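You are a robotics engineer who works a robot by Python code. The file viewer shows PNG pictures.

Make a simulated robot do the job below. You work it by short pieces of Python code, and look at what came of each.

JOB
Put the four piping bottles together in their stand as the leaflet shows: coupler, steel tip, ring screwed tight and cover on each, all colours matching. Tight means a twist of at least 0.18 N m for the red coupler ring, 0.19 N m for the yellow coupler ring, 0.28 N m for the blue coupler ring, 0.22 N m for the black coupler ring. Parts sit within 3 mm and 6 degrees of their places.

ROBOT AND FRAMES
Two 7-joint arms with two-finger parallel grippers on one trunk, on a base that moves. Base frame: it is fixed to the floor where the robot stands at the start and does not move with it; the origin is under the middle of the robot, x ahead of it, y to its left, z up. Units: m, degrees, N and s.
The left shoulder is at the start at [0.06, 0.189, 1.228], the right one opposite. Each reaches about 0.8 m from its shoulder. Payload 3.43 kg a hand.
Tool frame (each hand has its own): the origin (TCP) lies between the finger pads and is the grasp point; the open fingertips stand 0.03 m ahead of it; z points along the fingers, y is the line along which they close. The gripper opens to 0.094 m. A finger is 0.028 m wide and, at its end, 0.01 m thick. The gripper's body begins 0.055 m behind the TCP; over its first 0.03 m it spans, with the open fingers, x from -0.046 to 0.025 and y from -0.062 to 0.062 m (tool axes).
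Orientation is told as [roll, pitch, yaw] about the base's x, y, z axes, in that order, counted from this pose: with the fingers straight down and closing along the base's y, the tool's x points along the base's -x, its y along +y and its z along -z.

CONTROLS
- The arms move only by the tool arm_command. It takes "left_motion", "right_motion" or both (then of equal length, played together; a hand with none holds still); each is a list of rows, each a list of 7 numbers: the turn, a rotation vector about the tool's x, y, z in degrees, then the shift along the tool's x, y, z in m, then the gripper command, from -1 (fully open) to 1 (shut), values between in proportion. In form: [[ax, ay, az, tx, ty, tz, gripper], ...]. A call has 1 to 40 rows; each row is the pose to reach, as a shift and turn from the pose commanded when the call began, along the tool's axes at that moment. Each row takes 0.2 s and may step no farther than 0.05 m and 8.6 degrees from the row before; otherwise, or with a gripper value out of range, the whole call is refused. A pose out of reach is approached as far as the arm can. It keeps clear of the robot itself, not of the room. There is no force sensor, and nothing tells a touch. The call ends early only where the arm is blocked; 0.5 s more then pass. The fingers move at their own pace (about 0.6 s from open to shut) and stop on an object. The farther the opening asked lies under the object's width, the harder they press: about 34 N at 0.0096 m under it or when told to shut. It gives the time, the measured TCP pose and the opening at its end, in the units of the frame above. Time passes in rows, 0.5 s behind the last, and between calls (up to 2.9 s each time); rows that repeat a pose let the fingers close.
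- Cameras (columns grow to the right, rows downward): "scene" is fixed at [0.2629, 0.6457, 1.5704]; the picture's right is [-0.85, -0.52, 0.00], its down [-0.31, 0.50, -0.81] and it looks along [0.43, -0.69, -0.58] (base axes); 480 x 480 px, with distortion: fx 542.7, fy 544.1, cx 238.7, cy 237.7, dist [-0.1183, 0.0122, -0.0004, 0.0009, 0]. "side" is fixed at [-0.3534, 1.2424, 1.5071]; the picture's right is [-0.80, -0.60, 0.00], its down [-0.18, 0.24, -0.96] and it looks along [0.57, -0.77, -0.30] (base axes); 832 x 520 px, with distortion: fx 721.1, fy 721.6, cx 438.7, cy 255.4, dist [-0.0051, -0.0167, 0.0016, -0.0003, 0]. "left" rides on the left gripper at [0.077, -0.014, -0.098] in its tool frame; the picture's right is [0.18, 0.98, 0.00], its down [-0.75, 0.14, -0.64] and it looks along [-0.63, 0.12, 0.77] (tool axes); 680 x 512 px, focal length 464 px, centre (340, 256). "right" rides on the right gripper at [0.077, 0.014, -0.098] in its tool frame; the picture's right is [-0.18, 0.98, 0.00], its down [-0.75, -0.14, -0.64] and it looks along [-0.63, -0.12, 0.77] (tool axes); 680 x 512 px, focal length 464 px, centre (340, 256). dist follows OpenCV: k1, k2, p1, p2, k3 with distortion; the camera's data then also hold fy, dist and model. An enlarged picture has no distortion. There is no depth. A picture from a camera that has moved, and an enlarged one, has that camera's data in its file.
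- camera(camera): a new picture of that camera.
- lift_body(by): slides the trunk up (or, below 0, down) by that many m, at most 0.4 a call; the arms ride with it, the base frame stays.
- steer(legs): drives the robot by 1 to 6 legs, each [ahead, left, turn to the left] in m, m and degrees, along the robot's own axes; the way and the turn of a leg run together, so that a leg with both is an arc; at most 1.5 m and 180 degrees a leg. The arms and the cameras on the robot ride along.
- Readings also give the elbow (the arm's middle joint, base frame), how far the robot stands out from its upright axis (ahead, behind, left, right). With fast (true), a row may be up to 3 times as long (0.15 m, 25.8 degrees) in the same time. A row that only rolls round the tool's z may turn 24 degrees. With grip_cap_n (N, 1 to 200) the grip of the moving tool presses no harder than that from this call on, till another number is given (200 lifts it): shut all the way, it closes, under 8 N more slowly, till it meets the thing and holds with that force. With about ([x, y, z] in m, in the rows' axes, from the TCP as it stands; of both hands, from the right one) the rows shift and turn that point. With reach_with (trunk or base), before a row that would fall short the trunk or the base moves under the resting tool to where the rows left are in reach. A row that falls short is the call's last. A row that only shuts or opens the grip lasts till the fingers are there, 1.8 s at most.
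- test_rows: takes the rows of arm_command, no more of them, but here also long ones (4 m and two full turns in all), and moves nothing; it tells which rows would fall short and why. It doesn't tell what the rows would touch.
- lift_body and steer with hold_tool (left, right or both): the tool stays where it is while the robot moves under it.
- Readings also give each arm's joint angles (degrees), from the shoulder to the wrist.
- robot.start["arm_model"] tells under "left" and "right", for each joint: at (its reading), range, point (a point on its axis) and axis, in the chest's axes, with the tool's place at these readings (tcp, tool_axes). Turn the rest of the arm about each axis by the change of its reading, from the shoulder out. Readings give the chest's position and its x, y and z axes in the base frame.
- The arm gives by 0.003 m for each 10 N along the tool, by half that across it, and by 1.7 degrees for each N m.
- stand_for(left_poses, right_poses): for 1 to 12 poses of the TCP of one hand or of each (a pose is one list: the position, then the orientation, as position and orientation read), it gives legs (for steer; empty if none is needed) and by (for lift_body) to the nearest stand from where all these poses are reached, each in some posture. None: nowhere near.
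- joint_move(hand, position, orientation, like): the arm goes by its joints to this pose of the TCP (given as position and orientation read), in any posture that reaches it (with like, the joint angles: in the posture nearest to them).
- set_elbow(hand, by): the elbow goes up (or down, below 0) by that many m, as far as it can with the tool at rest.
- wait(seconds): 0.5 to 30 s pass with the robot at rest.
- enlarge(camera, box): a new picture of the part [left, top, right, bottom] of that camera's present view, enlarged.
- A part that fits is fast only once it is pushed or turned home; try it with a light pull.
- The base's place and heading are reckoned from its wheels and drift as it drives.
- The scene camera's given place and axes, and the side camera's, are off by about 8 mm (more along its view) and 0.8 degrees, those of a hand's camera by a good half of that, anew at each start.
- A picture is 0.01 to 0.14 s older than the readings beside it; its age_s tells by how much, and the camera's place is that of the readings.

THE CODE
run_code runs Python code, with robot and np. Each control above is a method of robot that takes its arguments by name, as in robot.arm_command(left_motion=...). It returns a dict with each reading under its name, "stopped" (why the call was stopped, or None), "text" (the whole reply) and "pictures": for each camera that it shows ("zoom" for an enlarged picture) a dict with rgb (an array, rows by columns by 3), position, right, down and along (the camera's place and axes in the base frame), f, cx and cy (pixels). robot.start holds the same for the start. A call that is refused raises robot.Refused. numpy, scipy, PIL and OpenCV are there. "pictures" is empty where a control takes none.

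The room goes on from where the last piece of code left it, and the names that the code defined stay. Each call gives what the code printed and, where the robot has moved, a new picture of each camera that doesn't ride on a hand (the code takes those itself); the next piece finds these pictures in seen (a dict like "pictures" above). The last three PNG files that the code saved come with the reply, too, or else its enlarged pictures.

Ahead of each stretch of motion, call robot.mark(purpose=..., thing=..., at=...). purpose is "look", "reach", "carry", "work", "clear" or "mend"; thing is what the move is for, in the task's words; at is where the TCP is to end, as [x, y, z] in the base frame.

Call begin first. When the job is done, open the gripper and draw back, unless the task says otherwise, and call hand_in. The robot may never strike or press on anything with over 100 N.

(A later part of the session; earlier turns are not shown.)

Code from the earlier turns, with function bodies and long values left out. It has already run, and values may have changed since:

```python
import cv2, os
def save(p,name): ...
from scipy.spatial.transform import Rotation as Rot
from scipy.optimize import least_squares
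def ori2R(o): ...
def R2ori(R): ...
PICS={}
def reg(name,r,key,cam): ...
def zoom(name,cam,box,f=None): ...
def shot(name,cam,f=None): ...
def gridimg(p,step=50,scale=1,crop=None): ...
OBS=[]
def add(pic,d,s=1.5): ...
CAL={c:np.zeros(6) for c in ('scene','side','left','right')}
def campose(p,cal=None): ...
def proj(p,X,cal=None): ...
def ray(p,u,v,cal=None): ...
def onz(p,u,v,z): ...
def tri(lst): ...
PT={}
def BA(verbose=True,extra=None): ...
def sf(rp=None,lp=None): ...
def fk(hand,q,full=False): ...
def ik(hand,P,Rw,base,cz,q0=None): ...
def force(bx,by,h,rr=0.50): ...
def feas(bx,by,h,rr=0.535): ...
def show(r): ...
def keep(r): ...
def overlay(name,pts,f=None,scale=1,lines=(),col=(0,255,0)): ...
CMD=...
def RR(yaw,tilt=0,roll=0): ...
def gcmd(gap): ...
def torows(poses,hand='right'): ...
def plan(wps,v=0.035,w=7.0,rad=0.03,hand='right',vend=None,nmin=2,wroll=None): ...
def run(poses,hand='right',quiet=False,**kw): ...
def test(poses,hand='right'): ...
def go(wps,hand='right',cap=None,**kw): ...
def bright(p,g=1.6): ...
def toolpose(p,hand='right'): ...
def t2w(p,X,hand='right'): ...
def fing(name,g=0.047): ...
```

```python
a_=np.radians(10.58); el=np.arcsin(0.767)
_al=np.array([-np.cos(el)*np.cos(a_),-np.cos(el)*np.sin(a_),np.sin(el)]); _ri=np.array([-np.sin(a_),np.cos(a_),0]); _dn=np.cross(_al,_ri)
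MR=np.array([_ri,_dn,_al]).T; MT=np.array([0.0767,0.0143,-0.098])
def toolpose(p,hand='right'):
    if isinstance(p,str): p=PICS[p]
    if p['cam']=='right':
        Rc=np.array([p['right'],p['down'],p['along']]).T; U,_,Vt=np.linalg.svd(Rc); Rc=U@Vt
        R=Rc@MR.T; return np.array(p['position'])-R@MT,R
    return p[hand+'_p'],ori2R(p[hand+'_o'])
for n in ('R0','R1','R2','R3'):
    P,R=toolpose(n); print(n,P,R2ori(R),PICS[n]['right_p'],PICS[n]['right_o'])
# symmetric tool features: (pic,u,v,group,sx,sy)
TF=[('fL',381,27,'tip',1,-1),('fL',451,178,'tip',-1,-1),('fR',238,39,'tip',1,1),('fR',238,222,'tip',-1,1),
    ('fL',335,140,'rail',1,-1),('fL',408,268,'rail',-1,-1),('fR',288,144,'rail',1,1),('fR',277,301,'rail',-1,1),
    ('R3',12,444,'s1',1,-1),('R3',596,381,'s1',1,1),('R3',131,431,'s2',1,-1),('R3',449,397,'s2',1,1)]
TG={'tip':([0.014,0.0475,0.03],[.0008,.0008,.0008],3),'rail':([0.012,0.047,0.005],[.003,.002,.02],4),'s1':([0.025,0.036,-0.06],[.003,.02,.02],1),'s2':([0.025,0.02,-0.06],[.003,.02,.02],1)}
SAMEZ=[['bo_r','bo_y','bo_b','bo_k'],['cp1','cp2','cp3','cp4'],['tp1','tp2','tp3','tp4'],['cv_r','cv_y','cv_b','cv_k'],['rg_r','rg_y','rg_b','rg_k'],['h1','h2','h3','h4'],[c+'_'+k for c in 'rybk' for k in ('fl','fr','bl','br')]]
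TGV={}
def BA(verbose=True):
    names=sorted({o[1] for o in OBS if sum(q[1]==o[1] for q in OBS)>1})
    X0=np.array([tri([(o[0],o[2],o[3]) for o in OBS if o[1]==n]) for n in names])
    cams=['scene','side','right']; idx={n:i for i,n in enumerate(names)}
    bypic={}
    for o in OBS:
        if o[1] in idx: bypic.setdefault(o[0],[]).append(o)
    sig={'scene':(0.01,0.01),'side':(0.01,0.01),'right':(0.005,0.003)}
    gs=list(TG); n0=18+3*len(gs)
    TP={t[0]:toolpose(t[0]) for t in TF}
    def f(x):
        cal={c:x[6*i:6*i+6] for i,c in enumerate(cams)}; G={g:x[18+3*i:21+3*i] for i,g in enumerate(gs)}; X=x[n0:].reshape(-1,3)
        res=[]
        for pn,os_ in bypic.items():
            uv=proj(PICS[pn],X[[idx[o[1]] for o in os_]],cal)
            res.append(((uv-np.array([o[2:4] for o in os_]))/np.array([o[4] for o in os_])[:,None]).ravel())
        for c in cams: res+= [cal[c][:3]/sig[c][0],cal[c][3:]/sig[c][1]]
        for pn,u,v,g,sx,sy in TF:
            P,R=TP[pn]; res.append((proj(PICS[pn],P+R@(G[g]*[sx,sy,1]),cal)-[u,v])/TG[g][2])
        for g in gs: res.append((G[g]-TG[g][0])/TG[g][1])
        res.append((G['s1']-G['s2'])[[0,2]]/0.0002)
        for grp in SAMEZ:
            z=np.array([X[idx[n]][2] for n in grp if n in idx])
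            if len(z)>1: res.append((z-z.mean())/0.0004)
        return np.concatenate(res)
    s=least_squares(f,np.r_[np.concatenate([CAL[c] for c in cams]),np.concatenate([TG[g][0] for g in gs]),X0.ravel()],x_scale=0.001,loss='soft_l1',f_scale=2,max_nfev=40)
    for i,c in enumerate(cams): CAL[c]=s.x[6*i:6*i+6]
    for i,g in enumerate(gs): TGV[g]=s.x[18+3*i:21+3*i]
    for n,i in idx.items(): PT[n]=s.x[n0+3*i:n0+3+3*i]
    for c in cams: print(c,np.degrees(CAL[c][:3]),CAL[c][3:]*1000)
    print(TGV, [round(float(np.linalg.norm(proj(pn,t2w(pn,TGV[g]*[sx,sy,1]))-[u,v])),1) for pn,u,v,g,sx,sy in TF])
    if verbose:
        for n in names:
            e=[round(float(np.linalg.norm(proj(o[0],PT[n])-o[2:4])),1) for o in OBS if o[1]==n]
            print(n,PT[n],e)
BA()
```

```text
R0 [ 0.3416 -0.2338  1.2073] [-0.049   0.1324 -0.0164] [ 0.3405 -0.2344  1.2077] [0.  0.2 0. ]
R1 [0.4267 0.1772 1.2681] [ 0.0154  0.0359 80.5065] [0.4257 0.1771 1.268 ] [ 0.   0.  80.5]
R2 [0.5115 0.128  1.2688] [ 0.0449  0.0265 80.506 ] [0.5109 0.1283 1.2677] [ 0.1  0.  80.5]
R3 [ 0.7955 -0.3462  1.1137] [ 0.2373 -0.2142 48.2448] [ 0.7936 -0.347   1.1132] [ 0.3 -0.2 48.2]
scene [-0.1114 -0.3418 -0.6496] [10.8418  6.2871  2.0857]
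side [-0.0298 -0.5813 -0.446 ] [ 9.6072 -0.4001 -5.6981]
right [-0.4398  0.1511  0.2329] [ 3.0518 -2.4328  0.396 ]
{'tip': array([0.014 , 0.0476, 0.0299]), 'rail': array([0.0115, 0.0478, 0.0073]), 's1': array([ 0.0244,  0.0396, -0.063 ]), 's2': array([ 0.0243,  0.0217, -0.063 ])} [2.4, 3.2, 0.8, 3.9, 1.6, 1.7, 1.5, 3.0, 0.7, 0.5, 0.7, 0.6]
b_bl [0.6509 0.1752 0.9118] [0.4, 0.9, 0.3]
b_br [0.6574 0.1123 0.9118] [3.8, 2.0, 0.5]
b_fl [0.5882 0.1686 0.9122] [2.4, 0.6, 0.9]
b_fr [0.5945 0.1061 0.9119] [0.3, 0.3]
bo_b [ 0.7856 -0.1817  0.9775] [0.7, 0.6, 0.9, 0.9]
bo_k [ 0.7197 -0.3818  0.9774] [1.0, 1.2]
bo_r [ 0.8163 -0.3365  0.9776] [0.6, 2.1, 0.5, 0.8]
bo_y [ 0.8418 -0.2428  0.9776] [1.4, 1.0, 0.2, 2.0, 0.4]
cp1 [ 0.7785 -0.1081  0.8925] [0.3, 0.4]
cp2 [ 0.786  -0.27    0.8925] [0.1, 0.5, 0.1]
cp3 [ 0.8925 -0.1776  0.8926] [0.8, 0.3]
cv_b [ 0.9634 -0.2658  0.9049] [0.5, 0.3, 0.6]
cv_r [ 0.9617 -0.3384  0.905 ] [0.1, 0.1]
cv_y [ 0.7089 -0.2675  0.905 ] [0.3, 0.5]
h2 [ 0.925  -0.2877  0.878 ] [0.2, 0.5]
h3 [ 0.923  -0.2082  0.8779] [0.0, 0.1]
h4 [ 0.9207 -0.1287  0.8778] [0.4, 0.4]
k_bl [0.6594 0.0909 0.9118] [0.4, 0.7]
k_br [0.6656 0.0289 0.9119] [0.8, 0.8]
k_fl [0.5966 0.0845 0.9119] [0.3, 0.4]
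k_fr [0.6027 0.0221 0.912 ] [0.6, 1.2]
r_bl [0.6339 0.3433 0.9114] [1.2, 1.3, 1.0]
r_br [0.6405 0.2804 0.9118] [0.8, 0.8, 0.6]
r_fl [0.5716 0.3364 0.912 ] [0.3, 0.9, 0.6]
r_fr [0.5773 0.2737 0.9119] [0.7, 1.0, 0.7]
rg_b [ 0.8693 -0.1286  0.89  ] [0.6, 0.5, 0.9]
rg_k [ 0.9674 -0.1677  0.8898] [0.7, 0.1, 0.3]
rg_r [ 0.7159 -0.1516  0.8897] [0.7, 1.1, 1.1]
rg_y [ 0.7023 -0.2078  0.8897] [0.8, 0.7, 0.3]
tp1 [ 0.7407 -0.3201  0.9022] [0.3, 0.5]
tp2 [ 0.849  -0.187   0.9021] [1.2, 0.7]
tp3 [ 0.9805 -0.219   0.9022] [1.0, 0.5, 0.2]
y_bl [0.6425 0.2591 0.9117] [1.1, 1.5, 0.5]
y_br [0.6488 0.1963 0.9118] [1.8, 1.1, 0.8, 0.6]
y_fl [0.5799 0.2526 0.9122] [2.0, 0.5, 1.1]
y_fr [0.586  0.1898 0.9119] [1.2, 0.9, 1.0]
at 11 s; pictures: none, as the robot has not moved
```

```python
def sq(c,w,yaw,z,rc=0.004,n=6):
    pts=[]
    for k in range(4):
        for a in np.linspace(0,90,n):
            A=np.radians(90*k+a); cc=(w/2-rc)*np.sqrt(2)*np.array([np.cos(np.radians(90*k+45)),np.sin(np.radians(90*k+45))])
            pts.append(cc+rc*np.array([np.cos(A),np.sin(A)]))
    pts=np.array(pts+[pts[0]]); y=np.radians(yaw); pts=pts@np.array([[np.cos(y),np.sin(y)],[-np.sin(y),np.cos(y)]])+np.array(c[:2])
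    return np.c_[pts,np.full(len(pts),z)]
def circ(c,r,z=None,n=60):
    a=np.linspace(0,2*np.pi,n); return np.c_[c[0]+r*np.cos(a),c[1]+r*np.sin(a),np.full(n,c[2] if z is None else z)]
def edgefit(pic,edges,z):
    out=[]
    for a,b in edges:
        A,B=onz(pic,*a,z),onz(pic,*b,z); d=(B-A)/np.linalg.norm(B-A); out.append((A,B,np.degrees(np.arctan2(d[1],d[0]))%90))
    return out
for z in (0.960,0.963,0.966):
    E=edgefit('r3c',[((262,245),(324,482)),((574,195),(604,430)),((345,501),(590,464)),((278,215),(545,166))],z)
    yaw=np.mean([e[2] for e in E]); u=np.array([np.cos(np.radians(yaw)),np.sin(np.radians(yaw)),0]); v=np.array([-u[1],u[0],0])
    m=[(e[0]+e[1])/2-PT['bo_r'] for e in E]
    print(z,[round(e[2],1) for e in E],np.array([m[0]@v,m[1]@v,m[2]@u,m[3]@u])*1000)
c=PT['bo_r']
for n,f in (('r3c','a.png'),('d3a','b.png'),('s3a','c.png')):
    overlay(n,[],f,lines=[sq(c,0.046,yaw,0.963),sq(c,0.046,yaw,0.867),circ(c,0.0125),circ(c,0.0095)])
```

```text
0.96 [np.float64(47.3), np.float64(46.6), np.float64(46.6), np.float64(47.4)] [-22.6417  22.8632  23.5007 -22.3923]
0.963 [np.float64(47.3), np.float64(46.6), np.float64(46.6), np.float64(47.4)] [-22.0801  22.8781  22.0198 -23.3217]
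0.966 [np.float64(47.3), np.float64(46.6), np.float64(46.6), np.float64(47.4)] [-21.5184  22.8929  20.539  -24.2511]
at 11 s; pictures: a.png, b.png, c.png
```

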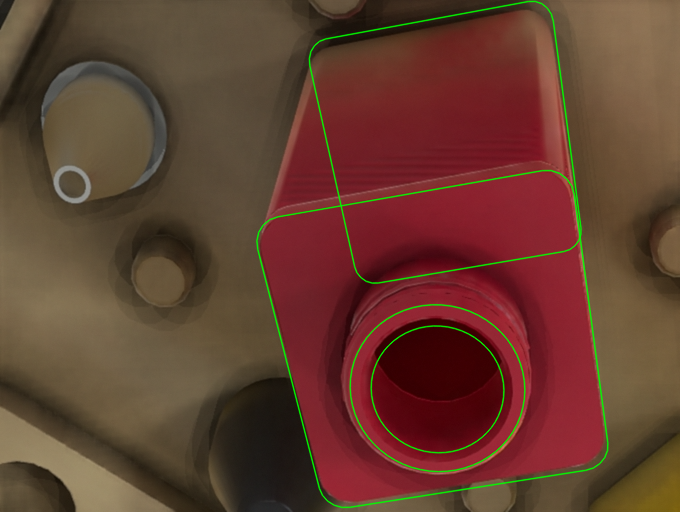

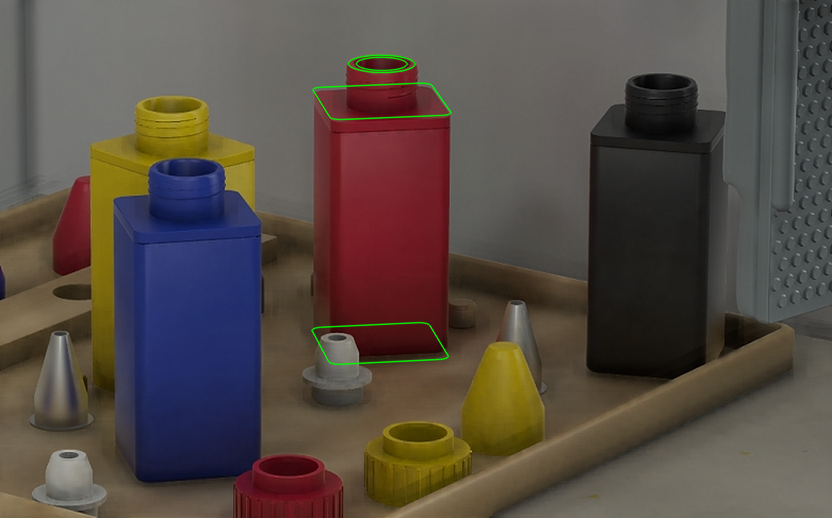

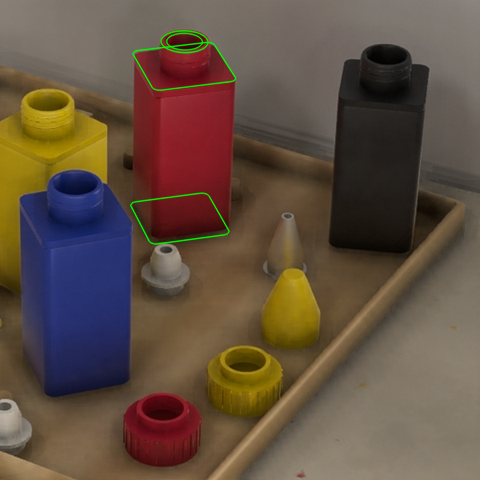

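```python
NS=[0]; SY=[]
def actual(name=None):
    NS[0]+=1; name=name or 'h%d'%NS[0]
    p=shot(name,'right'); return toolpose(p)
def sync(name=None,verbose=True):
    P,R=actual(name); e=P-CMD['right'][0]; eo=np.degrees(Rot.from_matrix(R@CMD['right'][1].T).as_rotvec())
    SY.append((P,R,e,eo))
    if verbose: print('actual',P,R2ori(R).round(2),'off mm',(e*1000).round(2),'deg',eo.round(2))
    CMD['right'][0]=P; CMD['right'][1]=R
def grip(g,cap=None,n=1):
    P,R,_=CMD['right']; kw={} if cap is None else {'grip_cap_n':cap}
    return run([(P,R,g)]*n,**kw)
sync()
c=PT['bo_r']; ZB=0.9695
robot.mark(purpose='reach',thing='red bottle',at=[float(c[0]),float(c[1]),ZB])
go([((c[0],c[1],1.035),RR(47),gcmd(0.07)),((c[0],c[1],ZB),None,None)],v=0.03)
P,R=actual('R4'); print(P,R2ori(R))
zoom('r4a','right',[140,20,540,320])
overlay('r4a',[],'a.png',lines=[sq(c,0.045,47,0.9615),circ(c,0.013),circ(c,0.0105)]);None
```

```text
actual [ 0.7955 -0.3462  1.1137] [ 0.24 -0.21 48.24] off mm [ 0.49 -1.16  3.73] deg [0.32 0.03 0.25]
t 13.3 cmd [ 0.8163 -0.3365  0.9695] [ 0.  0. 47.] err mm [-0.8  0.6 -0.3] deg [-0.43  0.13 -0.3 ] gap 0.0704 q [106.7, 52.3, 21.0, 79.9, -0.9, 26.7, -72.1] cz 1.2903
[ 0.8164 -0.3362  0.9689] [-0.0964  0.4309 46.7641]
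at 13 s; pictures: scene, side, a.png
```

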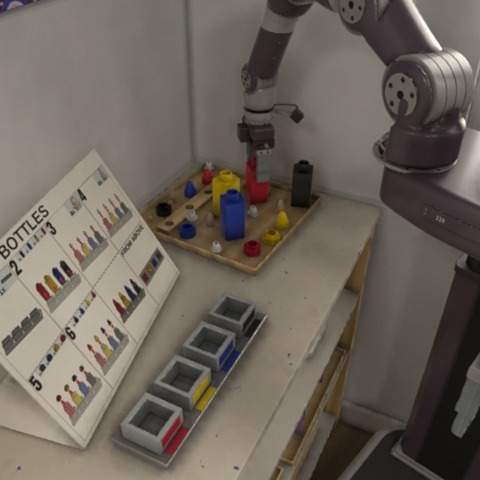

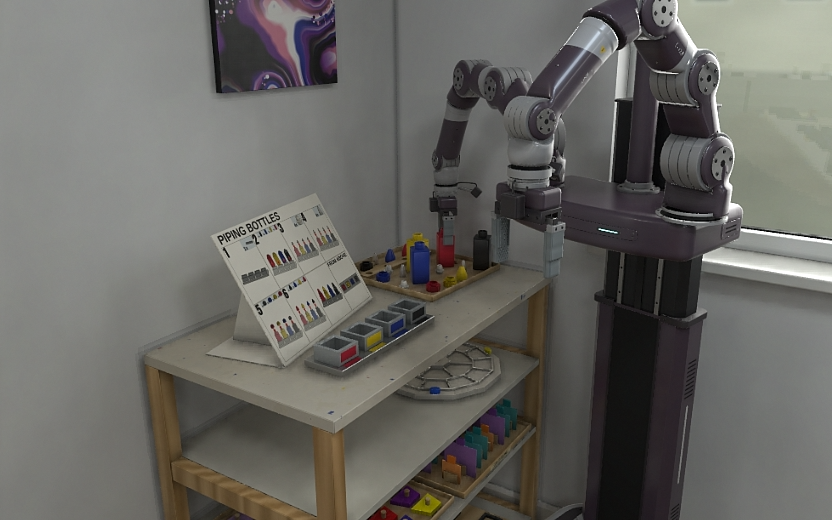

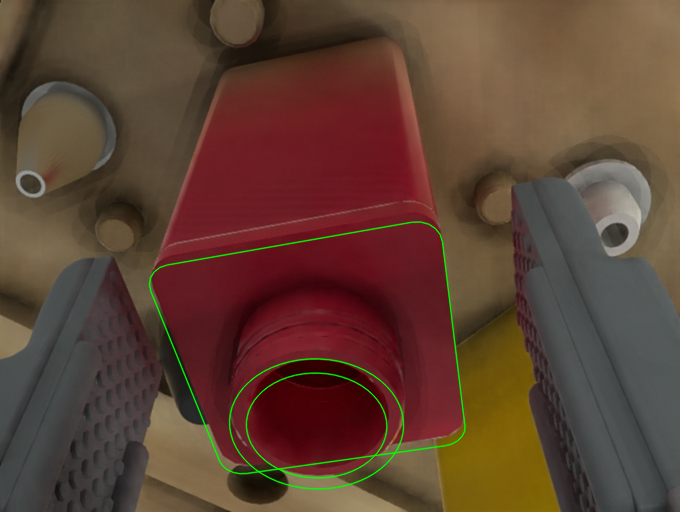

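```python
CMD['right'][1]=Rot.from_rotvec(-np.radians(SY[-1][3])).as_matrix()@CMD['right'][1]
save(bright(zoom('r4b','right',[250,190,410,310])),'a.png')
shot('tmp','right','b.png')
zoom('s4a','scene',[215,110,305,200],'c.png');None
```

```text
at 13 s; pictures: a.png, b.png, c.png
```

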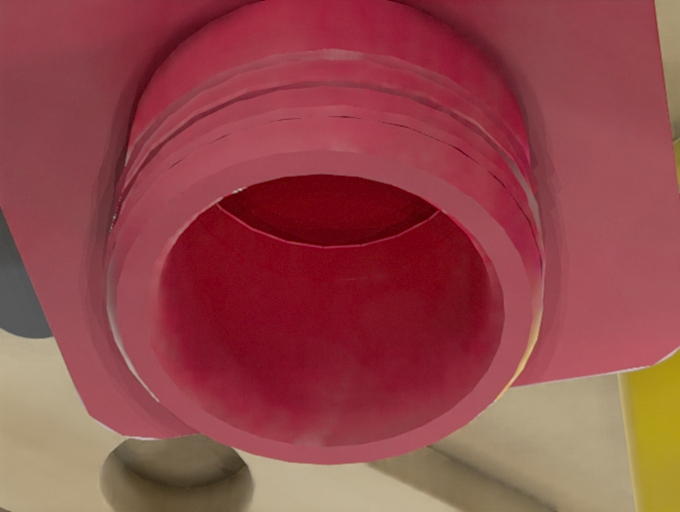

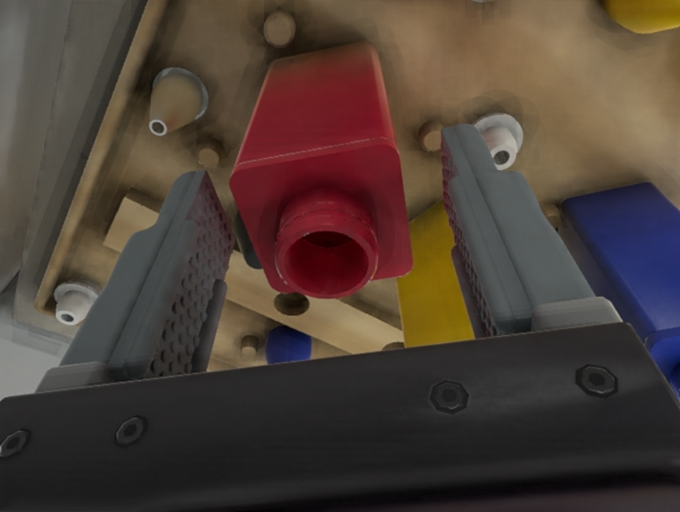

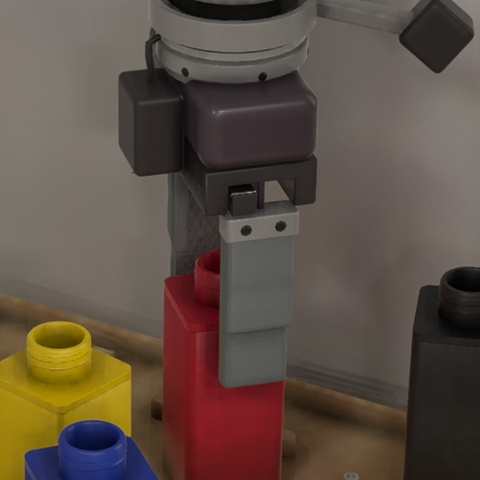

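```python
from scipy.ndimage import map_coordinates, gaussian_filter
def cfit(pic,pts,z):
    X=np.array([onz(pic,u,v,z) for u,v in pts])[:,:2]
    s=least_squares(lambda x:(np.linalg.norm(X-x[:2],axis=1)-x[2])*1000,np.r_[X.mean(0),np.linalg.norm(X-X.mean(0),axis=1).mean()],loss='soft_l1',f_scale=0.1,x_scale=0.001)
    return np.r_[s.x[:2],z],s.x[2],s.fun
def edgepts(pic,curve,sr=6,sig=1.0):
    p=PICS[pic]; im=gaussian_filter(np.sqrt(p['rgb'].astype(float)+4),(sig,sig,0))
    uv=proj(p,curve); tg=np.gradient(uv,axis=0); nn=np.c_[tg[:,1],-tg[:,0]]; nn/=np.linalg.norm(nn,axis=1)[:,None]+1e-9
    ss=np.arange(-sr,sr+.01,0.25); out=[];w=[]
    for q,n in zip(uv,nn):
        xy=q+ss[:,None]*n
        if xy.min()<1 or xy[:,0].max()>im.shape[1]-2 or xy[:,1].max()>im.shape[0]-2: continue
        pr=np.stack([map_coordinates(im[...,k],[xy[:,1],xy[:,0]],order=1) for k in range(3)],1)
        g=np.linalg.norm(np.gradient(pr,axis=0),axis=1); g=np.convolve(g,np.ones(5)/5,'same'); i=np.argmax(g)
        if 1<i<len(ss)-2: out.append(xy[i]); w.append(g[i])
    return np.array(out),np.array(w)
def autocirc(pic,c,r,sr=6,it=3,arc=None,verbose=True):
    c=np.array(c,float)
    for k in range(it):
        cv=circ(c,r,n=90)
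        if arc is not None: 
            a=np.radians(np.linspace(arc[0],arc[1],70)); cv=np.c_[c[0]+r*np.cos(a),c[1]+r*np.sin(a),np.full(70,c[2])]
        pts,w=edgepts(pic,cv,sr if k==0 else max(2.5,sr/2)); pts=pts[w>0.25*np.median(w)]
        c,r,res=cfit(pic,pts,c[2])
    if verbose: print(pic,'c',c.round(5),'r mm',round(r*1000,2),'rms',round(float(np.median(abs(res))),3),len(pts))
    return c,r
c,r_,res=cfit('r4b',[(328,175),(152,330),(325,446),(505,315),(219,202),(441,210),(200,413),(460,400)],0.9776); print(c,r_,res)
c,r_=autocirc('r4b',c,r_); add('r4b',dict(bo_r=tuple(proj('r4b',c))),2.5)
c,r_=autocirc('r3c',PT['bo_r'],0.0105,8); add('r3c',dict(bo_r=tuple(proj('r3c',c))))
c,r_=autocirc('r3d',PT['bo_y'],0.0105,6); add('r3d',dict(bo_y=tuple(proj('r3d',c))))
add('r4a',dict(tp4=(31,183),cp2=(616,234),h2=(258,483)),1.0)
OBS[:]=[o for o in OBS if not(o[0]=='r4a' and o[1]=='h2')]
add('R4',dict(cp4=(66,317)),0.7)
BA(False)
for k in PT:
    if k[1]!='_': print(k,PT[k],[round(float(np.linalg.norm(proj(o[0],PT[k])-o[2:4])),1) for o in OBS if o[1]==k])
```

```text
[ 0.8144 -0.3376  0.9776] 0.010545898853236436 [ 0.0827 -0.156   0.0048  0.0425 -0.0279 -0.0265  0.478  -0.0948]
r4b c [ 0.8144 -0.3377  0.9776] r mm 10.6 rms 0.019 80
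r3c c [ 0.8166 -0.3364  0.9776] r mm 10.73 rms 0.075 90
r3d c [ 0.8415 -0.2427  0.9776] r mm 10.83 rms 0.059 90
scene [-0.276  -0.4689 -0.6647] [12.8685  6.6785 -0.2722]
side [-0.0182 -0.7271 -0.4924] [ 14.0314   3.9504 -13.1436]
right [-0.1095  0.2161  0.2295] [ 2.8439 -1.6451  1.251 ]
{'tip': array([0.0139, 0.0473, 0.0298]), 'rail': array([0.0114, 0.0475, 0.0072]), 's1': array([ 0.0243,  0.039 , -0.0631]), 's2': array([ 0.0242,  0.0213, -0.063 ])} [2.3, 3.1, 0.6, 4.0, 1.8, 1.7, 1.3, 3.2, 0.6, 0.5, 0.6, 0.6]
bo_b [ 0.7858 -0.1807  0.9738] [0.5, 0.8, 1.0, 0.5]
bo_r [ 0.8173 -0.3358  0.9738] [0.8, 2.9, 1.6, 0.5, 1.5]
bo_y [ 0.8422 -0.2414  0.974 ] [1.6, 1.1, 2.1, 0.7, 1.0]
cp1 [ 0.7789 -0.1075  0.8881] [0.4, 0.5]
cp2 [ 0.7859 -0.2691  0.8881] [0.7, 0.3, 0.7, 0.4]
cp3 [ 0.8934 -0.1768  0.8881] [1.0, 0.4]
cv_b [ 0.9647 -0.2649  0.9005] [0.8, 0.2, 0.2]
cv_y [ 0.7091 -0.2673  0.9006] [0.3, 0.7]
rg_b [ 0.8695 -0.127   0.8861] [0.5, 0.6, 0.8]
rg_k [ 0.9681 -0.1663  0.8858] [0.9, 0.5, 0.8]
rg_r [ 0.7151 -0.1498  0.8861] [1.5, 1.1, 1.4]
rg_y [ 0.7014 -0.2063  0.886 ] [1.0, 0.7, 0.9]
sp1 [0.7293 0.0673 0.859 ] [24.7]
sp2 [ 0.5858 -0.0132  0.8895] []
tp1 [ 0.7411 -0.3198  0.8978] [0.4, 0.8]
tp2 [ 0.8498 -0.1864  0.8977] [1.0, 0.6]
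tp3 [ 0.9817 -0.2178  0.8978] [0.9, 0.1, 0.5]
bo_k [ 0.7197 -0.3809  0.9737] [0.9, 1.0]
cv_r [ 0.9632 -0.338   0.9005] [0.5, 0.8]
h2 [ 0.926  -0.287   0.8736] [0.1, 0.2]
h3 [ 0.9237 -0.207   0.8736] [0.0, 0.1]
h4 [ 0.9212 -0.1272  0.8736] [0.3, 0.3]
cp4 [ 0.9955 -0.3899  0.888 ] [0.9, 0.3]
tp4 [ 0.8531 -0.3912  0.8976] [1.6, 0.9]
at 13 s; pictures: none, as the robot has not moved
```

```python
grip(1.0,cap=20)
shot('R5','right'); zoom('r5b','right',[250,190,410,310])
c,r_=autocirc('r5b',PT['bo_r'],0.0109,12)
PK={c_:np.mean([PT[c_+'_'+k] for k in ('fl','fr','bl','br')],0) for c_ in 'rybk'}; print(PK)
d=PK['r']-PK['k']; SYAW=np.degrees(np.arctan2(d[1],d[0]))-90; print(SYAW)
tg=PK['r']; zh=tg[2]+0.014+(0.9689-0.8655)
robot.mark(purpose='carry',thing='red bottle',at=[float(tg[0]),float(tg[1]),0.975])
P=CMD['right'][0]
pl=plan([((P[0],P[1],1.03),None,None),((0.715,-0.24,1.085),RR(38),None),((0.63,0.05,1.07),RR(18),None),((tg[0],tg[1],1.055),RR(SYAW),None),((tg[0],tg[1],zh),None,None)],rad=0.06,v=0.04)
print(len(pl)); run(pl)
print(actual('R6')); shot('tmp','right','a.png'); zoom('s6a','scene',[110,340,210,460],'b.png'); zoom('d6a','side',[290,300,400,380],'c.png');None
```

```text
t 14.4 cmd [ 0.8163 -0.3365  0.9695] [-0.2  0.2 46.8] err mm [-1.3  0.3 -0.5] deg [0.17 0.17 0.04] gap 0.0455 q [106.8, 52.2, 21.1, 80.0, -0.5, 26.5, -72.6] cz 1.2903
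r5b c [ 0.8176 -0.3346  0.9738] r mm 11.1 rms 0.039 86
{'r': array([0.606 , 0.3092, 0.9064]), 'y': array([0.6146, 0.2247, 0.9065]), 'b': array([0.6233, 0.1403, 0.9065]), 'k': array([0.6316, 0.0561, 0.9065])}
5.791368702869391
23
t 20.2 cmd [0.606  0.3092 1.0238] [0.  0.  5.8] err mm [-2.  -1.3 -1.8] deg [-0.13  0.29  0.11] gap 0.0456 q [13.0, 51.8, 16.6, 72.4, 0.3, 39.3, 61.4] cz 1.29
(array([0.6042, 0.3077, 1.0227]), array([[-0.9946, -0.1036, -0.0037],
       [-0.1036,  0.9946, -0.003 ],
       [ 0.004 , -0.0026, -1.    ]]))
at 20 s; pictures: scene, side, a.png, b.png, c.png
```

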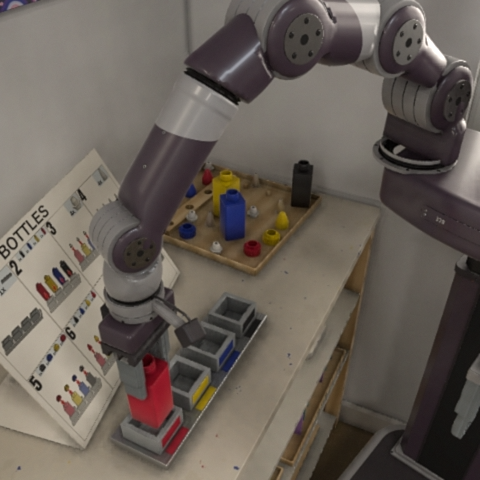

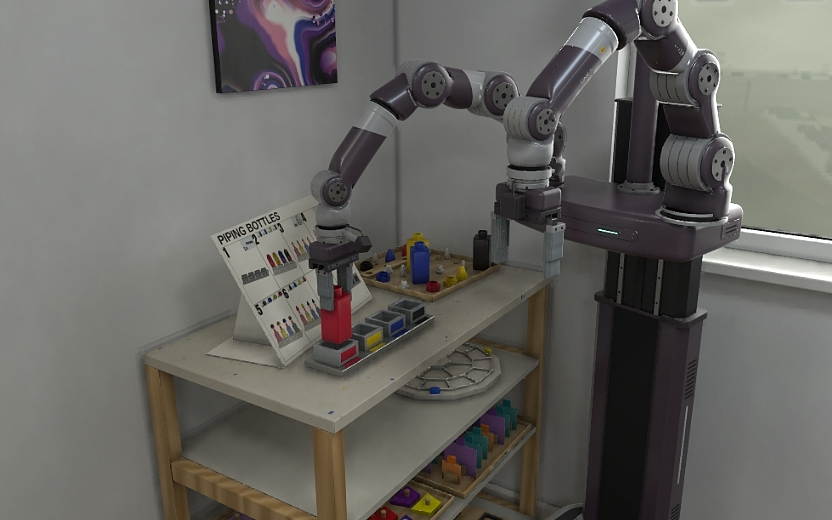

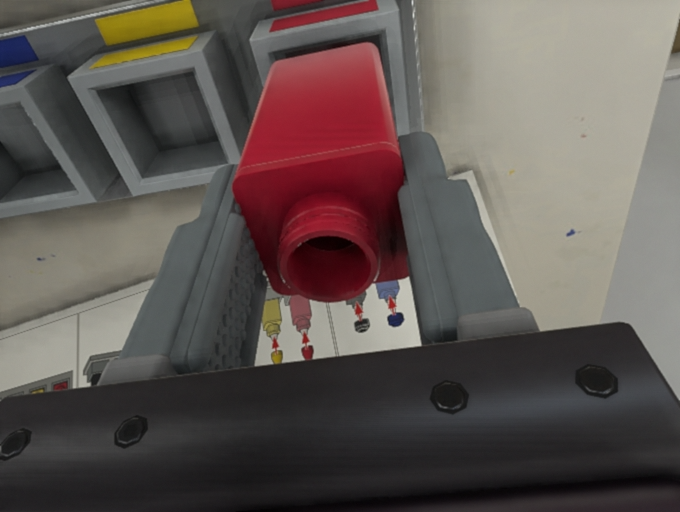

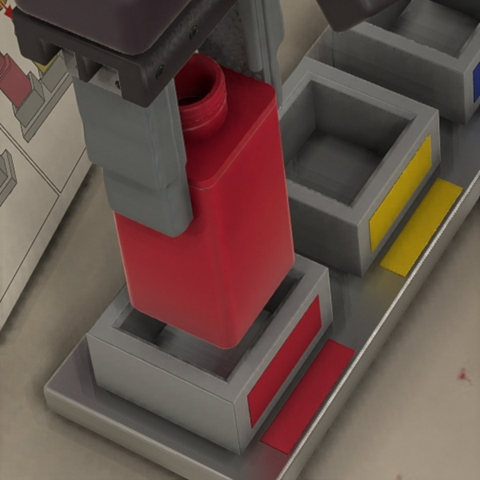

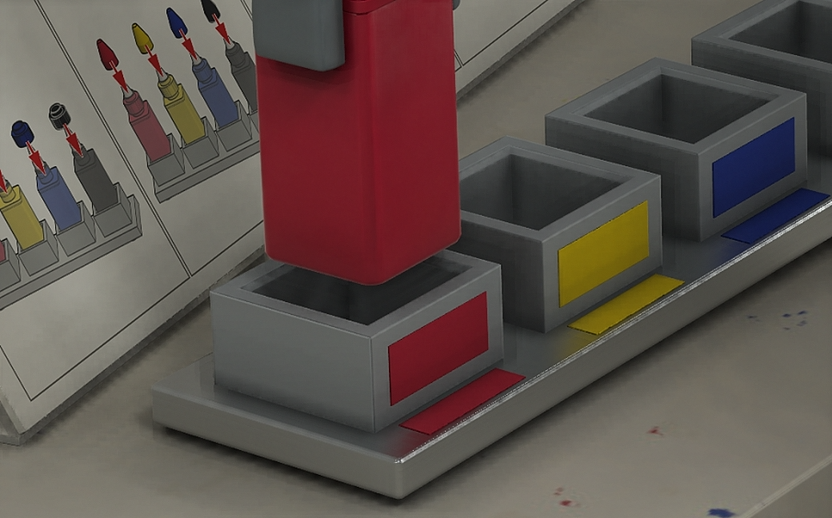

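```python
save(bright(zoom('r6a','right',[235,0,435,150]),1.3),'a.png'); save(bright(zoom('r6b','right',[0,10,270,215]),1.3),'b.png'); zoom('r6c','right',[250,190,410,310])
def w2t(p,X):
    P,R=toolpose(p); return (np.array(X)-P)@R
cn=w2t('r5b',c); print('neck in tool at grasp',cn*1000)
c6,r_=autocirc('r6c',t2w('r6c',cn),0.0111); print(w2t('r6c',c6)*1000)
overlay('s6a',[],'c.png',lines=[sq(c6,0.045,SYAW,c6[2]-0.016),sq(c6,0.045,SYAW,c6[2]-0.108),sq(PK['r'],0.063,SYAW,PK['r'][2],0.0001)]);None
```

```text
neck in tool at grasp [-3.1347 -0.2989 -3.9272]
r6c c [0.6075 0.3078 1.0267] r mm 11.1 rms 0.047 87
[-3.2969 -0.3066 -3.9279]
at 20 s; pictures: a.png, b.png, c.png
```

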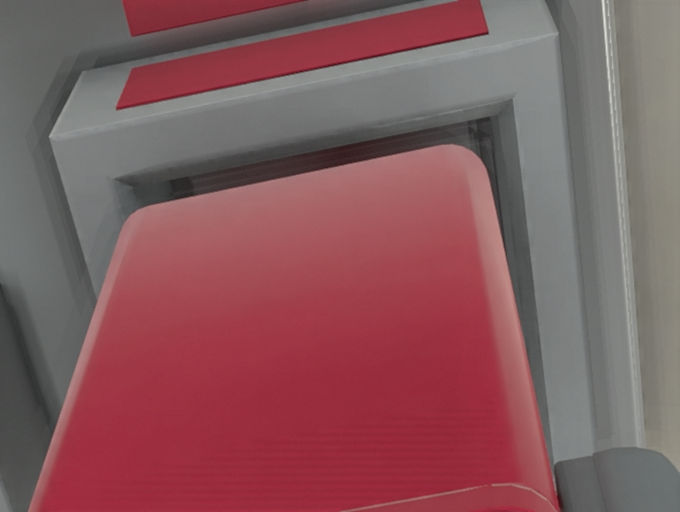

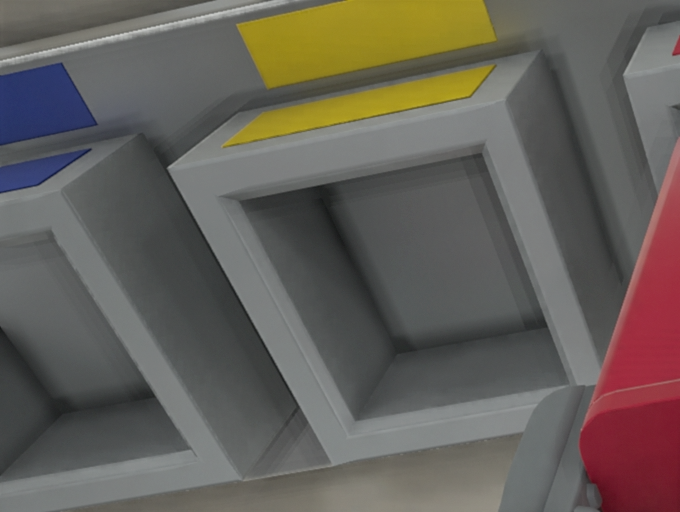

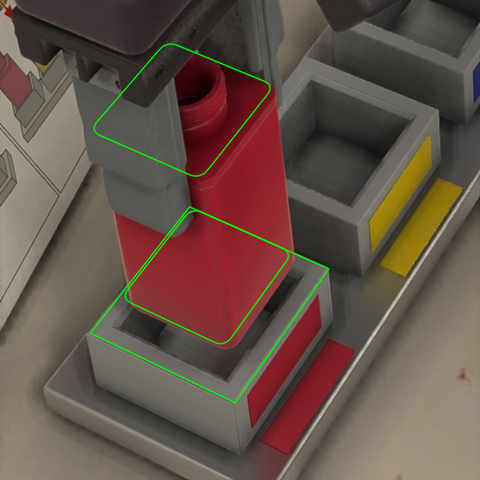

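```python
add('r6a',dict(r_fr=(51,137),r_fl=(559,34)))
add('r6b',dict(y_fr=(169,169),y_fl=(505,100),y_br=(332,465),b_fl=(61,193),b_bl=(241,480),r_fr=(625,75)))
zoom('s6b','scene',[110,335,190,415]); zoom('d6b','side',[280,262,400,337])
def crop(name,box,scale,f=None,pts=(),lines=(),g=1.3):
    p=PICS[name]; x0,y0,x1,y1=[int(b) for b in box]; x0=max(x0,0);y0=max(y0,0)
    im=cv2.resize(bright(p['rgb'][y0:y1,x0:x1],g),None,fx=scale,fy=scale,interpolation=cv2.INTER_CUBIC).copy()
    for X in pts:
        u,v=(proj(p,np.array(X))-[x0,y0]+0.5)*scale-0.5; cv2.drawMarker(im,(int(round(u)),int(round(v))),(0,255,0),cv2.MARKER_CROSS,7,1)
    for L in lines:
        uv=(proj(p,np.array(L))-[x0,y0]+0.5)*scale-0.5; cv2.polylines(im,[np.round(uv*16).astype(np.int32)],False,(0,255,0),1,cv2.LINE_AA,4)
    if f: save(im,f)
    return im
crop('s6b',[170,70,330,230],4,'a.png',lines=[circ(c6,0.0108)]); crop('d6b',[300,100,520,280],4,'b.png',lines=[circ(c6,0.0108)]);None
```

```text
at 20 s; pictures: a.png, b.png
```

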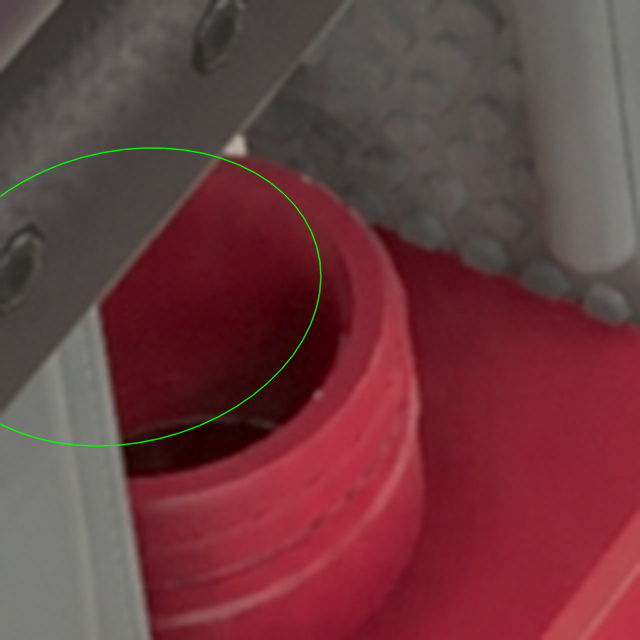

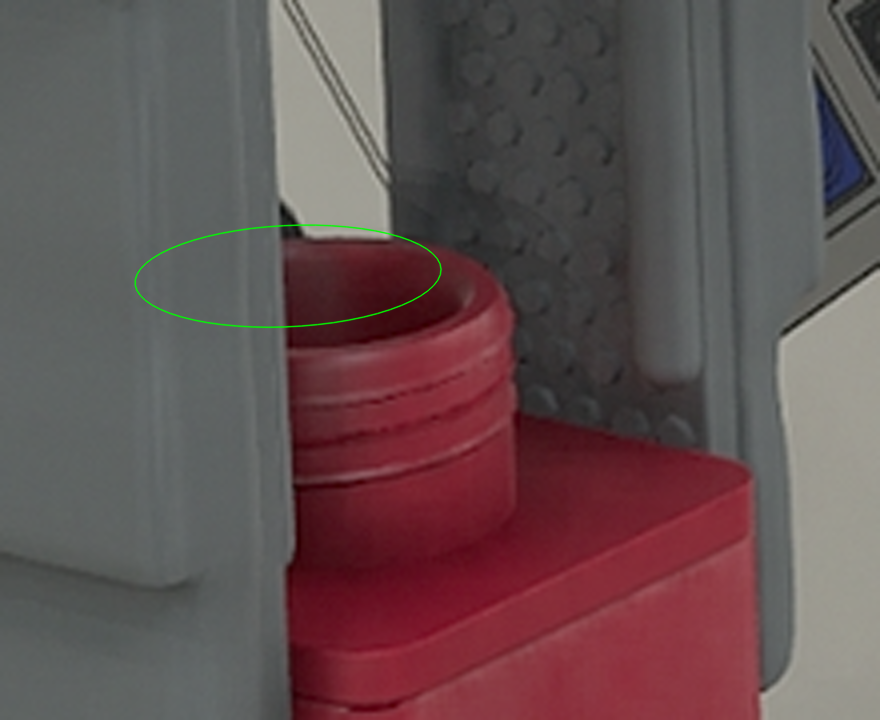

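```python
add('s6b',dict(hb6=tuple(proj('s6b',c6)+[8.2,8.2]))); add('d6b',dict(hb6=tuple(proj('d6b',c6)+[8,5.5]))); add('r6c',dict(hb6=tuple(proj('r6c',c6))),2)
STOP={}
def sid(p): return tuple(np.round(p['position'],5))
def campose(p,cal=None):
    cal=cal or CAL
    if '_R' not in p:
        R=np.array([p['right'],p['down'],p['along']]).T; U,_,Vt=np.linalg.svd(R); p['_R']=U@Vt; p['_s']=sid(p)
    R=p['_R']; c=cal[p['cam']]
    t=np.array(p['position'])+R@c[3:]
    R=R@cv2.Rodrigues(np.array(c[:3],float))[0]
    if p['cam']=='right':
        s=cal.get(p['_s']) if not p.get('nostop') else None
        if s is not None: t=t+s[3:]; R=cv2.Rodrigues(np.array(s[:3],float))[0]@R
    return R,t
def toolpose(p,hand='right',cal=None):
    if isinstance(p,str): p=PICS[p]
    if p['cam']=='right':
        campose(p); R=p['_R']@MR.T; P=np.array(p['position'])-R@MT
        s=(cal or CAL).get(p['_s'])
        if s is not None:
            dR=cv2.Rodrigues(np.array(s[:3],float))[0]; c=np.array(p['position']); P=c+s[3:]+dR@(P-c); R=dR@R
        return P,R
    return p[hand+'_p'],ori2R(p[hand+'_o'])
from scipy.sparse import lil_matrix
SIGS=(0.0007,0.0005)
def BA(verbose=True,sigs=None):
    sigs=sigs or SIGS
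    cnt={}
    for o in OBS: cnt[o[1]]=cnt.get(o[1],0)+1
    names=sorted(n for n in cnt if cnt[n]>1)
    X0=np.array([PT[n] if n in PT else tri([(o[0],o[2],o[3]) for o in OBS if o[1]==n]) for n in names])
    idx={n:i for i,n in enumerate(names)}; bypic={}
    for o in OBS:
        if o[1] in idx: bypic.setdefault(o[0],[]).append(o)
    stops=sorted({sid(PICS[p]) for p in bypic if PICS[p]['cam']=='right'})
    cams=['scene','side','right']+stops; ci={c:i for i,c in enumerate(cams)}
    sig={'scene':(0.01,0.01),'side':(0.01,0.01),'right':(0.005,0.003)}
    gs=list(TG); nc=6*len(cams); n0=nc+3*len(gs)
    pre={pn:([idx[o[1]] for o in os_],np.array([o[2:4] for o in os_]),np.array([o[4] for o in os_])[:,None]) for pn,os_ in bypic.items()}
    def f(x,sp=None):
        cal={c:x[6*i:6*i+6] for i,c in enumerate(cams)}; G={g:x[nc+3*i:nc+3+3*i] for i,g in enumerate(gs)}; X=x[n0:].reshape(-1,3)
        res=[]; cr=lambda c:list(range(6*ci[c],6*ci[c]+6)); pr=lambda i:list(range(n0+3*i,n0+3*i+3)); gr=lambda g:list(range(nc+3*gs.index(g),nc+3*gs.index(g)+3))
        for pn,(ii,uv0,sg) in pre.items():
            p=PICS[pn]; res.append(((proj(p,X[ii],cal)-uv0)/sg).ravel())
            if sp is not None:
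                for i in ii: sp+=[cr(p['cam'])+pr(i)+(cr(sid(p)) if p['cam']=='right' else [])]*2
        for c in cams:
            s_=sig.get(c,sigs); res+= [cal[c][:3]/s_[0],cal[c][3:]/s_[1]]
            if sp is not None: sp+=[[k] for k in cr(c)]
        c0={'right':cal['right']}
        for pn,u,v,g,sx,sy in TF:
            P,R=toolpose(pn,cal=c0); res.append((proj(PICS[pn],P+R@(G[g]*[sx,sy,1]),c0)-[u,v])/TG[g][2])
            if sp is not None: sp+=[cr('right')+gr(g)]*2
        for g in gs:
            res.append((G[g]-TG[g][0])/TG[g][1])
            if sp is not None: sp+=[gr(g)]*3
        res.append((G['s1']-G['s2'])[[0,2]]/0.0002)
        if sp is not None: sp+=[gr('s1')+gr('s2')]*2
        for grp in SAMEZ:
            ii=[idx[n] for n in grp if n in idx]
            if len(ii)>1:
                z=X[ii,2]; res.append((z-z.mean())/0.0004)
                if sp is not None: sp+=[[n0+3*i+2 for i in ii]]*len(ii)
        return np.concatenate(res)
    x0=np.r_[np.concatenate([CAL.get(c,np.zeros(6)) for c in cams]),np.concatenate([TGV.get(g,TG[g][0]) for g in gs]),X0.ravel()]
    sp=[]; r0=f(x0,sp); S=lil_matrix((len(r0),len(x0)),dtype=int)
    for i,cols in enumerate(sp): S[i,cols]=1
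    from scipy.optimize._numdiff import approx_derivative, group_columns
    grp_=group_columns(S); S=S.tocsc()
    jac=lambda x: approx_derivative(f,x,method='2-point',abs_step=1e-7,sparsity=(S,grp_)).toarray()
    s=least_squares(f,x0,jac=jac,x_scale=0.001,loss='soft_l1',f_scale=2,max_nfev=25)
    for i,c in enumerate(cams): CAL[c]=s.x[6*i:6*i+6]
    for i,g in enumerate(gs): TGV[g]=s.x[nc+3*i:nc+3+3*i]
    for n,i in idx.items(): PT[n]=s.x[n0+3*i:n0+3+3*i]
    print('cost',round(s.cost,1))
    for c in (cams if verbose else cams[:3]): print(np.array(c),np.degrees(CAL[c][:3]).round(2),(CAL[c][3:]*1000).round(2))
    print('tip',TGV['tip'])
    if verbose>1:
        for n in names:
            e=[round(float(np.linalg.norm(proj(o[0],PT[n])-o[2:4])),1) for o in OBS if o[1]==n]
            print(n,PT[n],e)
BA(2)
print('neck in tool',w2t('r6c',PT['hb6'])*1000)
```

```text
cost 36.7
scene [-0.23 -0.41 -0.49] [11.29  6.03  0.43]
side [-0.04 -0.55 -0.41] [ 7.82  1.72 -9.53]
right [-0.36  0.04  0.3 ] [ 3.28 -2.27  0.91]
[0.4848 0.0547 1.3668] [ 0.01 -0.01  0.01] [0.18 0.18 0.12]
[0.5268 0.3143 1.121 ] [ 0.    0.01 -0.01] [-0.24 -0.14 -0.31]
[ 0.7338 -0.3944  1.2115] [ 0.    0.01 -0.01] [-0.21 -0.02 -0.42]
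[ 0.7538 -0.3816  1.0674] [-0.   -0.01 -0.  ] [ 0.33 -0.02  0.69]
tip [0.014  0.0474 0.0298]
b_bl [0.6524 0.1756 0.9089] [0.5, 1.4, 0.4, 0.6]
b_br [0.6589 0.1124 0.9088] [3.8, 2.4, 0.6]
b_fl [0.5896 0.1692 0.9092] [2.0, 0.7, 1.5, 1.0]
b_fr [0.5955 0.1067 0.909 ] [0.1, 0.2]
bo_b [ 0.7862 -0.1811  0.9752] [0.7, 0.7, 0.9, 0.6]
bo_k [ 0.7195 -0.3807  0.9751] [0.8, 0.9]
bo_r [ 0.817  -0.3362  0.9752] [0.7, 2.6, 1.1, 0.5, 1.0]
bo_y [ 0.8423 -0.2422  0.9753] [1.4, 0.9, 2.1, 0.4, 0.3]
cp1 [ 0.7795 -0.1077  0.8898] [0.3, 0.4]
cp2 [ 0.7864 -0.2695  0.8897] [0.3, 0.2, 0.5, 0.3]
cp3 [ 0.8937 -0.1775  0.8898] [0.9, 0.3]
cp4 [ 0.9955 -0.3905  0.8898] [0.6, 0.1]
cv_b [ 0.9646 -0.2657  0.9022] [0.5, 0.2, 0.4]
cv_r [ 0.9629 -0.3386  0.9022] [0.2, 0.4]
cv_y [ 0.7092 -0.2669  0.9023] [0.3, 0.7]
h2 [ 0.9261 -0.2876  0.8753] [0.0, 0.1]
h3 [ 0.9241 -0.2078  0.8753] [0.1, 0.2]
h4 [ 0.9219 -0.1281  0.8752] [0.4, 0.4]
hb6 [0.6062 0.3078 1.0275] [1.2, 0.9, 0.4]
k_bl [0.6606 0.0914 0.9089] [0.3, 0.7]
k_br [0.6667 0.0293 0.909 ] [0.7, 0.7]
k_fl [0.5975 0.0851 0.909 ] [0.5, 0.6]
k_fr [0.6035 0.0226 0.9091] [0.6, 1.3]
r_bl [0.6356 0.3445 0.9086] [1.1, 1.5, 0.9]
r_br [0.6421 0.2813 0.9089] [0.8, 0.6, 0.5]
r_fl [0.5725 0.338  0.9092] [1.0, 1.0, 1.7, 0.9]
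r_fr [0.5787 0.2748 0.9091] [0.2, 1.0, 1.3, 0.6, 0.6]
rg_b [ 0.8703 -0.1279  0.8875] [0.6, 0.5, 0.9]
rg_k [ 0.9686 -0.1674  0.8873] [0.6, 0.1, 0.4]
rg_r [ 0.7162 -0.1505  0.8873] [0.8, 1.1, 1.1]
rg_y [ 0.7024 -0.2068  0.8872] [0.9, 0.7, 0.5]
tp1 [ 0.7409 -0.3194  0.8995] [0.3, 0.7]
tp2 [ 0.85   -0.1867  0.8995] [1.2, 0.7]
tp3 [ 0.9818 -0.2188  0.8995] [1.2, 0.5, 0.4]
tp4 [ 0.8527 -0.3913  0.8994] [1.0, 0.6]
y_bl [0.6441 0.2599 0.9089] [1.2, 1.6, 0.6]
y_br [0.6503 0.1967 0.909 ] [1.9, 1.8, 0.6, 1.0, 1.3]
y_fl [0.5809 0.2536 0.9093] [2.3, 0.4, 0.6, 0.5]
y_fr [0.5873 0.1905 0.9089] [0.8, 0.8, 1.7, 0.6]
neck in tool [-2.2036 -0.0078 -5.1013]
at 20 s; pictures: none, as the robot has not moved
```

```python
def pockets():
    global PK,SYAW
    PK={c_:np.mean([PT[c_+'_'+k] for k in ('fl','fr','bl','br')],0) for c_ in 'rybk'}
    d=PK['r']-PK['k']; SYAW=np.degrees(np.arctan2(d[1],d[0]))-90
pockets(); print(PK,SYAW)
Rs=Rot.from_euler('z',SYAW,degrees=True).as_matrix()
for uv,dz in [((240,201),-.002),((485,152),-.002),((357,421),-.002),((219,196),0),((492,139),0),((347,434),0)]: print((onz('r6b',*uv,PK['y'][2]+dz)-PK['y'])@Rs*1000)
for zf in (0.870,0.874,0.878): print(zf,(onz('r6b',396,353,zf)-PK['y'])@Rs*1000)
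ax=toolpose('r5b')[1].T@np.array([0,0,-1.]); print('axis in tool',ax)
axw=toolpose('r6c')[1]@ax; foot=PT['hb6']+axw*0.108; print('foot',foot,(foot-PK['r'])*1000)
L=[sq(foot,0.045,SYAW,foot[2]),sq(PK['r'],0.063,SYAW,PK['r'][2],0.0001),sq(PK['r'],0.047,SYAW,PK['r'][2]-.002,0.0001)]
overlay('s6a',[],'a.png',lines=L,scale=2);overlay('d6a',[],'b.png',lines=L);overlay('r6a',[],'c.png',lines=L);None
```

```text
{'r': array([0.6072, 0.3097, 0.9089]), 'y': array([0.6156, 0.2252, 0.909 ]), 'b': array([0.6241, 0.141 , 0.909 ]), 'k': array([0.6321, 0.0571, 0.909 ])} 5.620325339657995
[-23.4189 -23.3725  -2.    ]
[-23.5666  24.1793  -2.    ]
[ 23.6694 -23.1115  -2.    ]
[-25.4905 -25.4723   0.    ]
[-25.9961  26.9631   0.    ]
[ 25.2097 -25.3975   0.    ]
0.87 [ 26.4383 -27.4829 -39.0276]
0.874 [ 24.7172 -25.4194 -35.0276]
0.878 [ 22.9962 -23.3559 -31.0276]
axis in tool [-0.0028  0.0015  1.    ]
foot [0.606  0.3077 0.9195] [-1.2256 -1.9555 10.5521]
at 20 s; pictures: a.png, b.png, c.png
```

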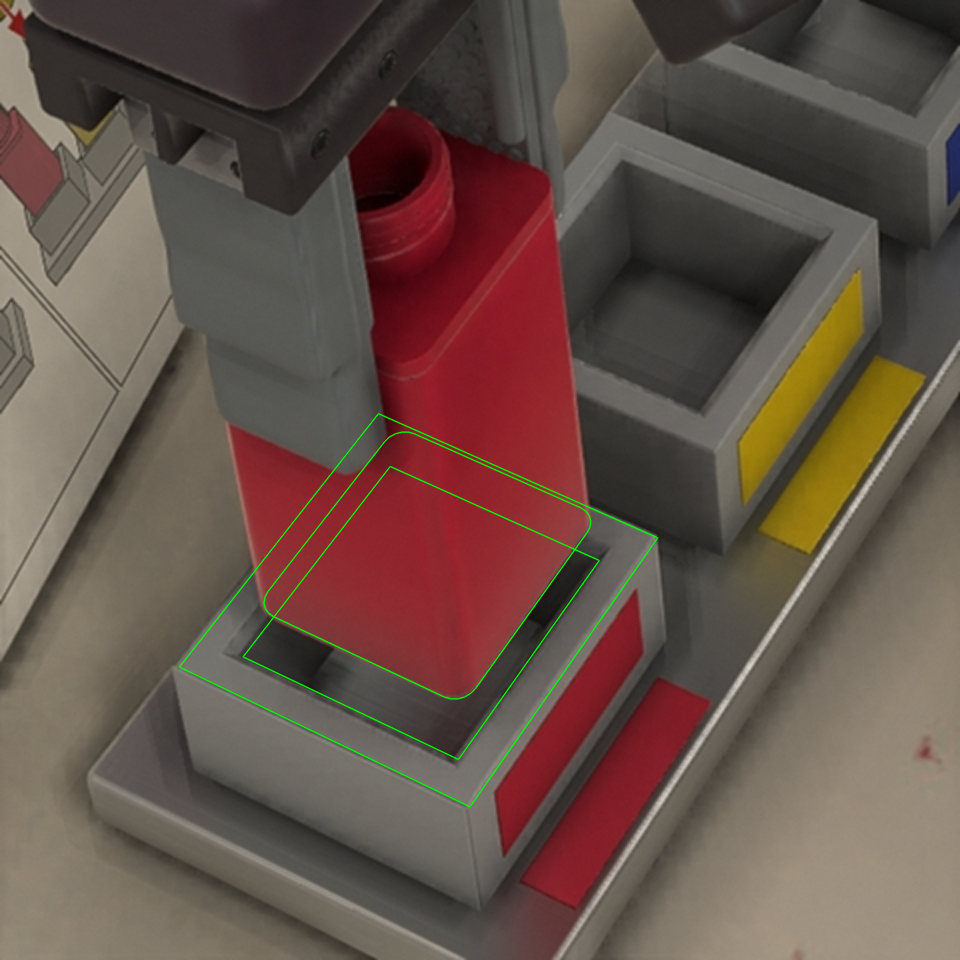

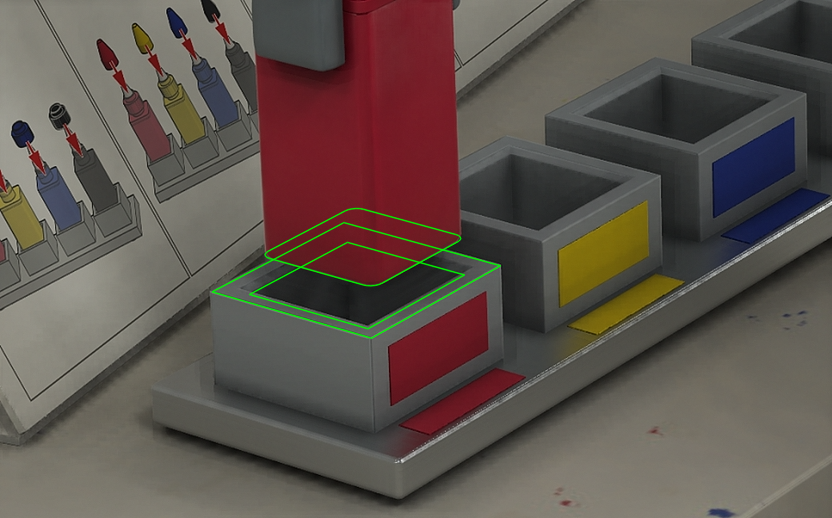

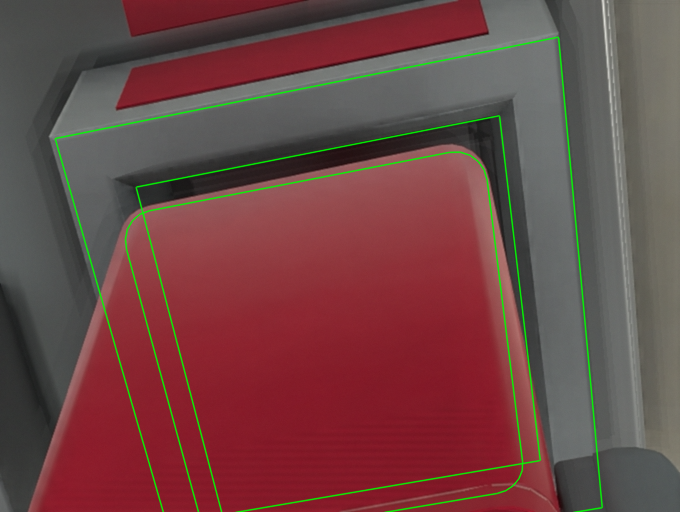

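```python
P,R,g=CMD['right']; P1=P+[0.0015,0.002,-0.005]; P2=P1.copy(); P2[2]=P[2]-0.0425
go([(P1,None,None),(P2,None,None)],v=0.012,rad=0.003)
Pa,Ra=actual('R7'); print(Pa,R2ori(Ra), (Pa-toolpose('R6')[0])*1000)
zoom('r7c','right',[250,190,410,310]); c7,r_=autocirc('r7c',t2w('r7c',w2t('r6c',PT['hb6'])),0.0109); print(w2t('r7c',c7)*1000)
shot('tmp','right','a.png'); zoom('d7a','side',[290,300,400,380],'b.png');None
```

```text
t 21.6 cmd [0.6075 0.3112 0.9813] [0.  0.  5.8] err mm [-2.7 -2.4 -0.3] deg [-0.31  0.07  0.01] gap 0.0456 q [13.0, 58.2, 17.0, 68.1, 0.1, 36.9, 61.7] cz 1.2901
[0.6065 0.3101 0.9804] [-0.2633  0.1353  5.7548] [  2.5205   2.5015 -42.0196]
r7c c [0.6086 0.3103 0.9855] r mm 11.02 rms 0.041 86
[-2.1647 -0.0346 -5.101 ]
at 22 s; pictures: scene, side, a.png, b.png
```

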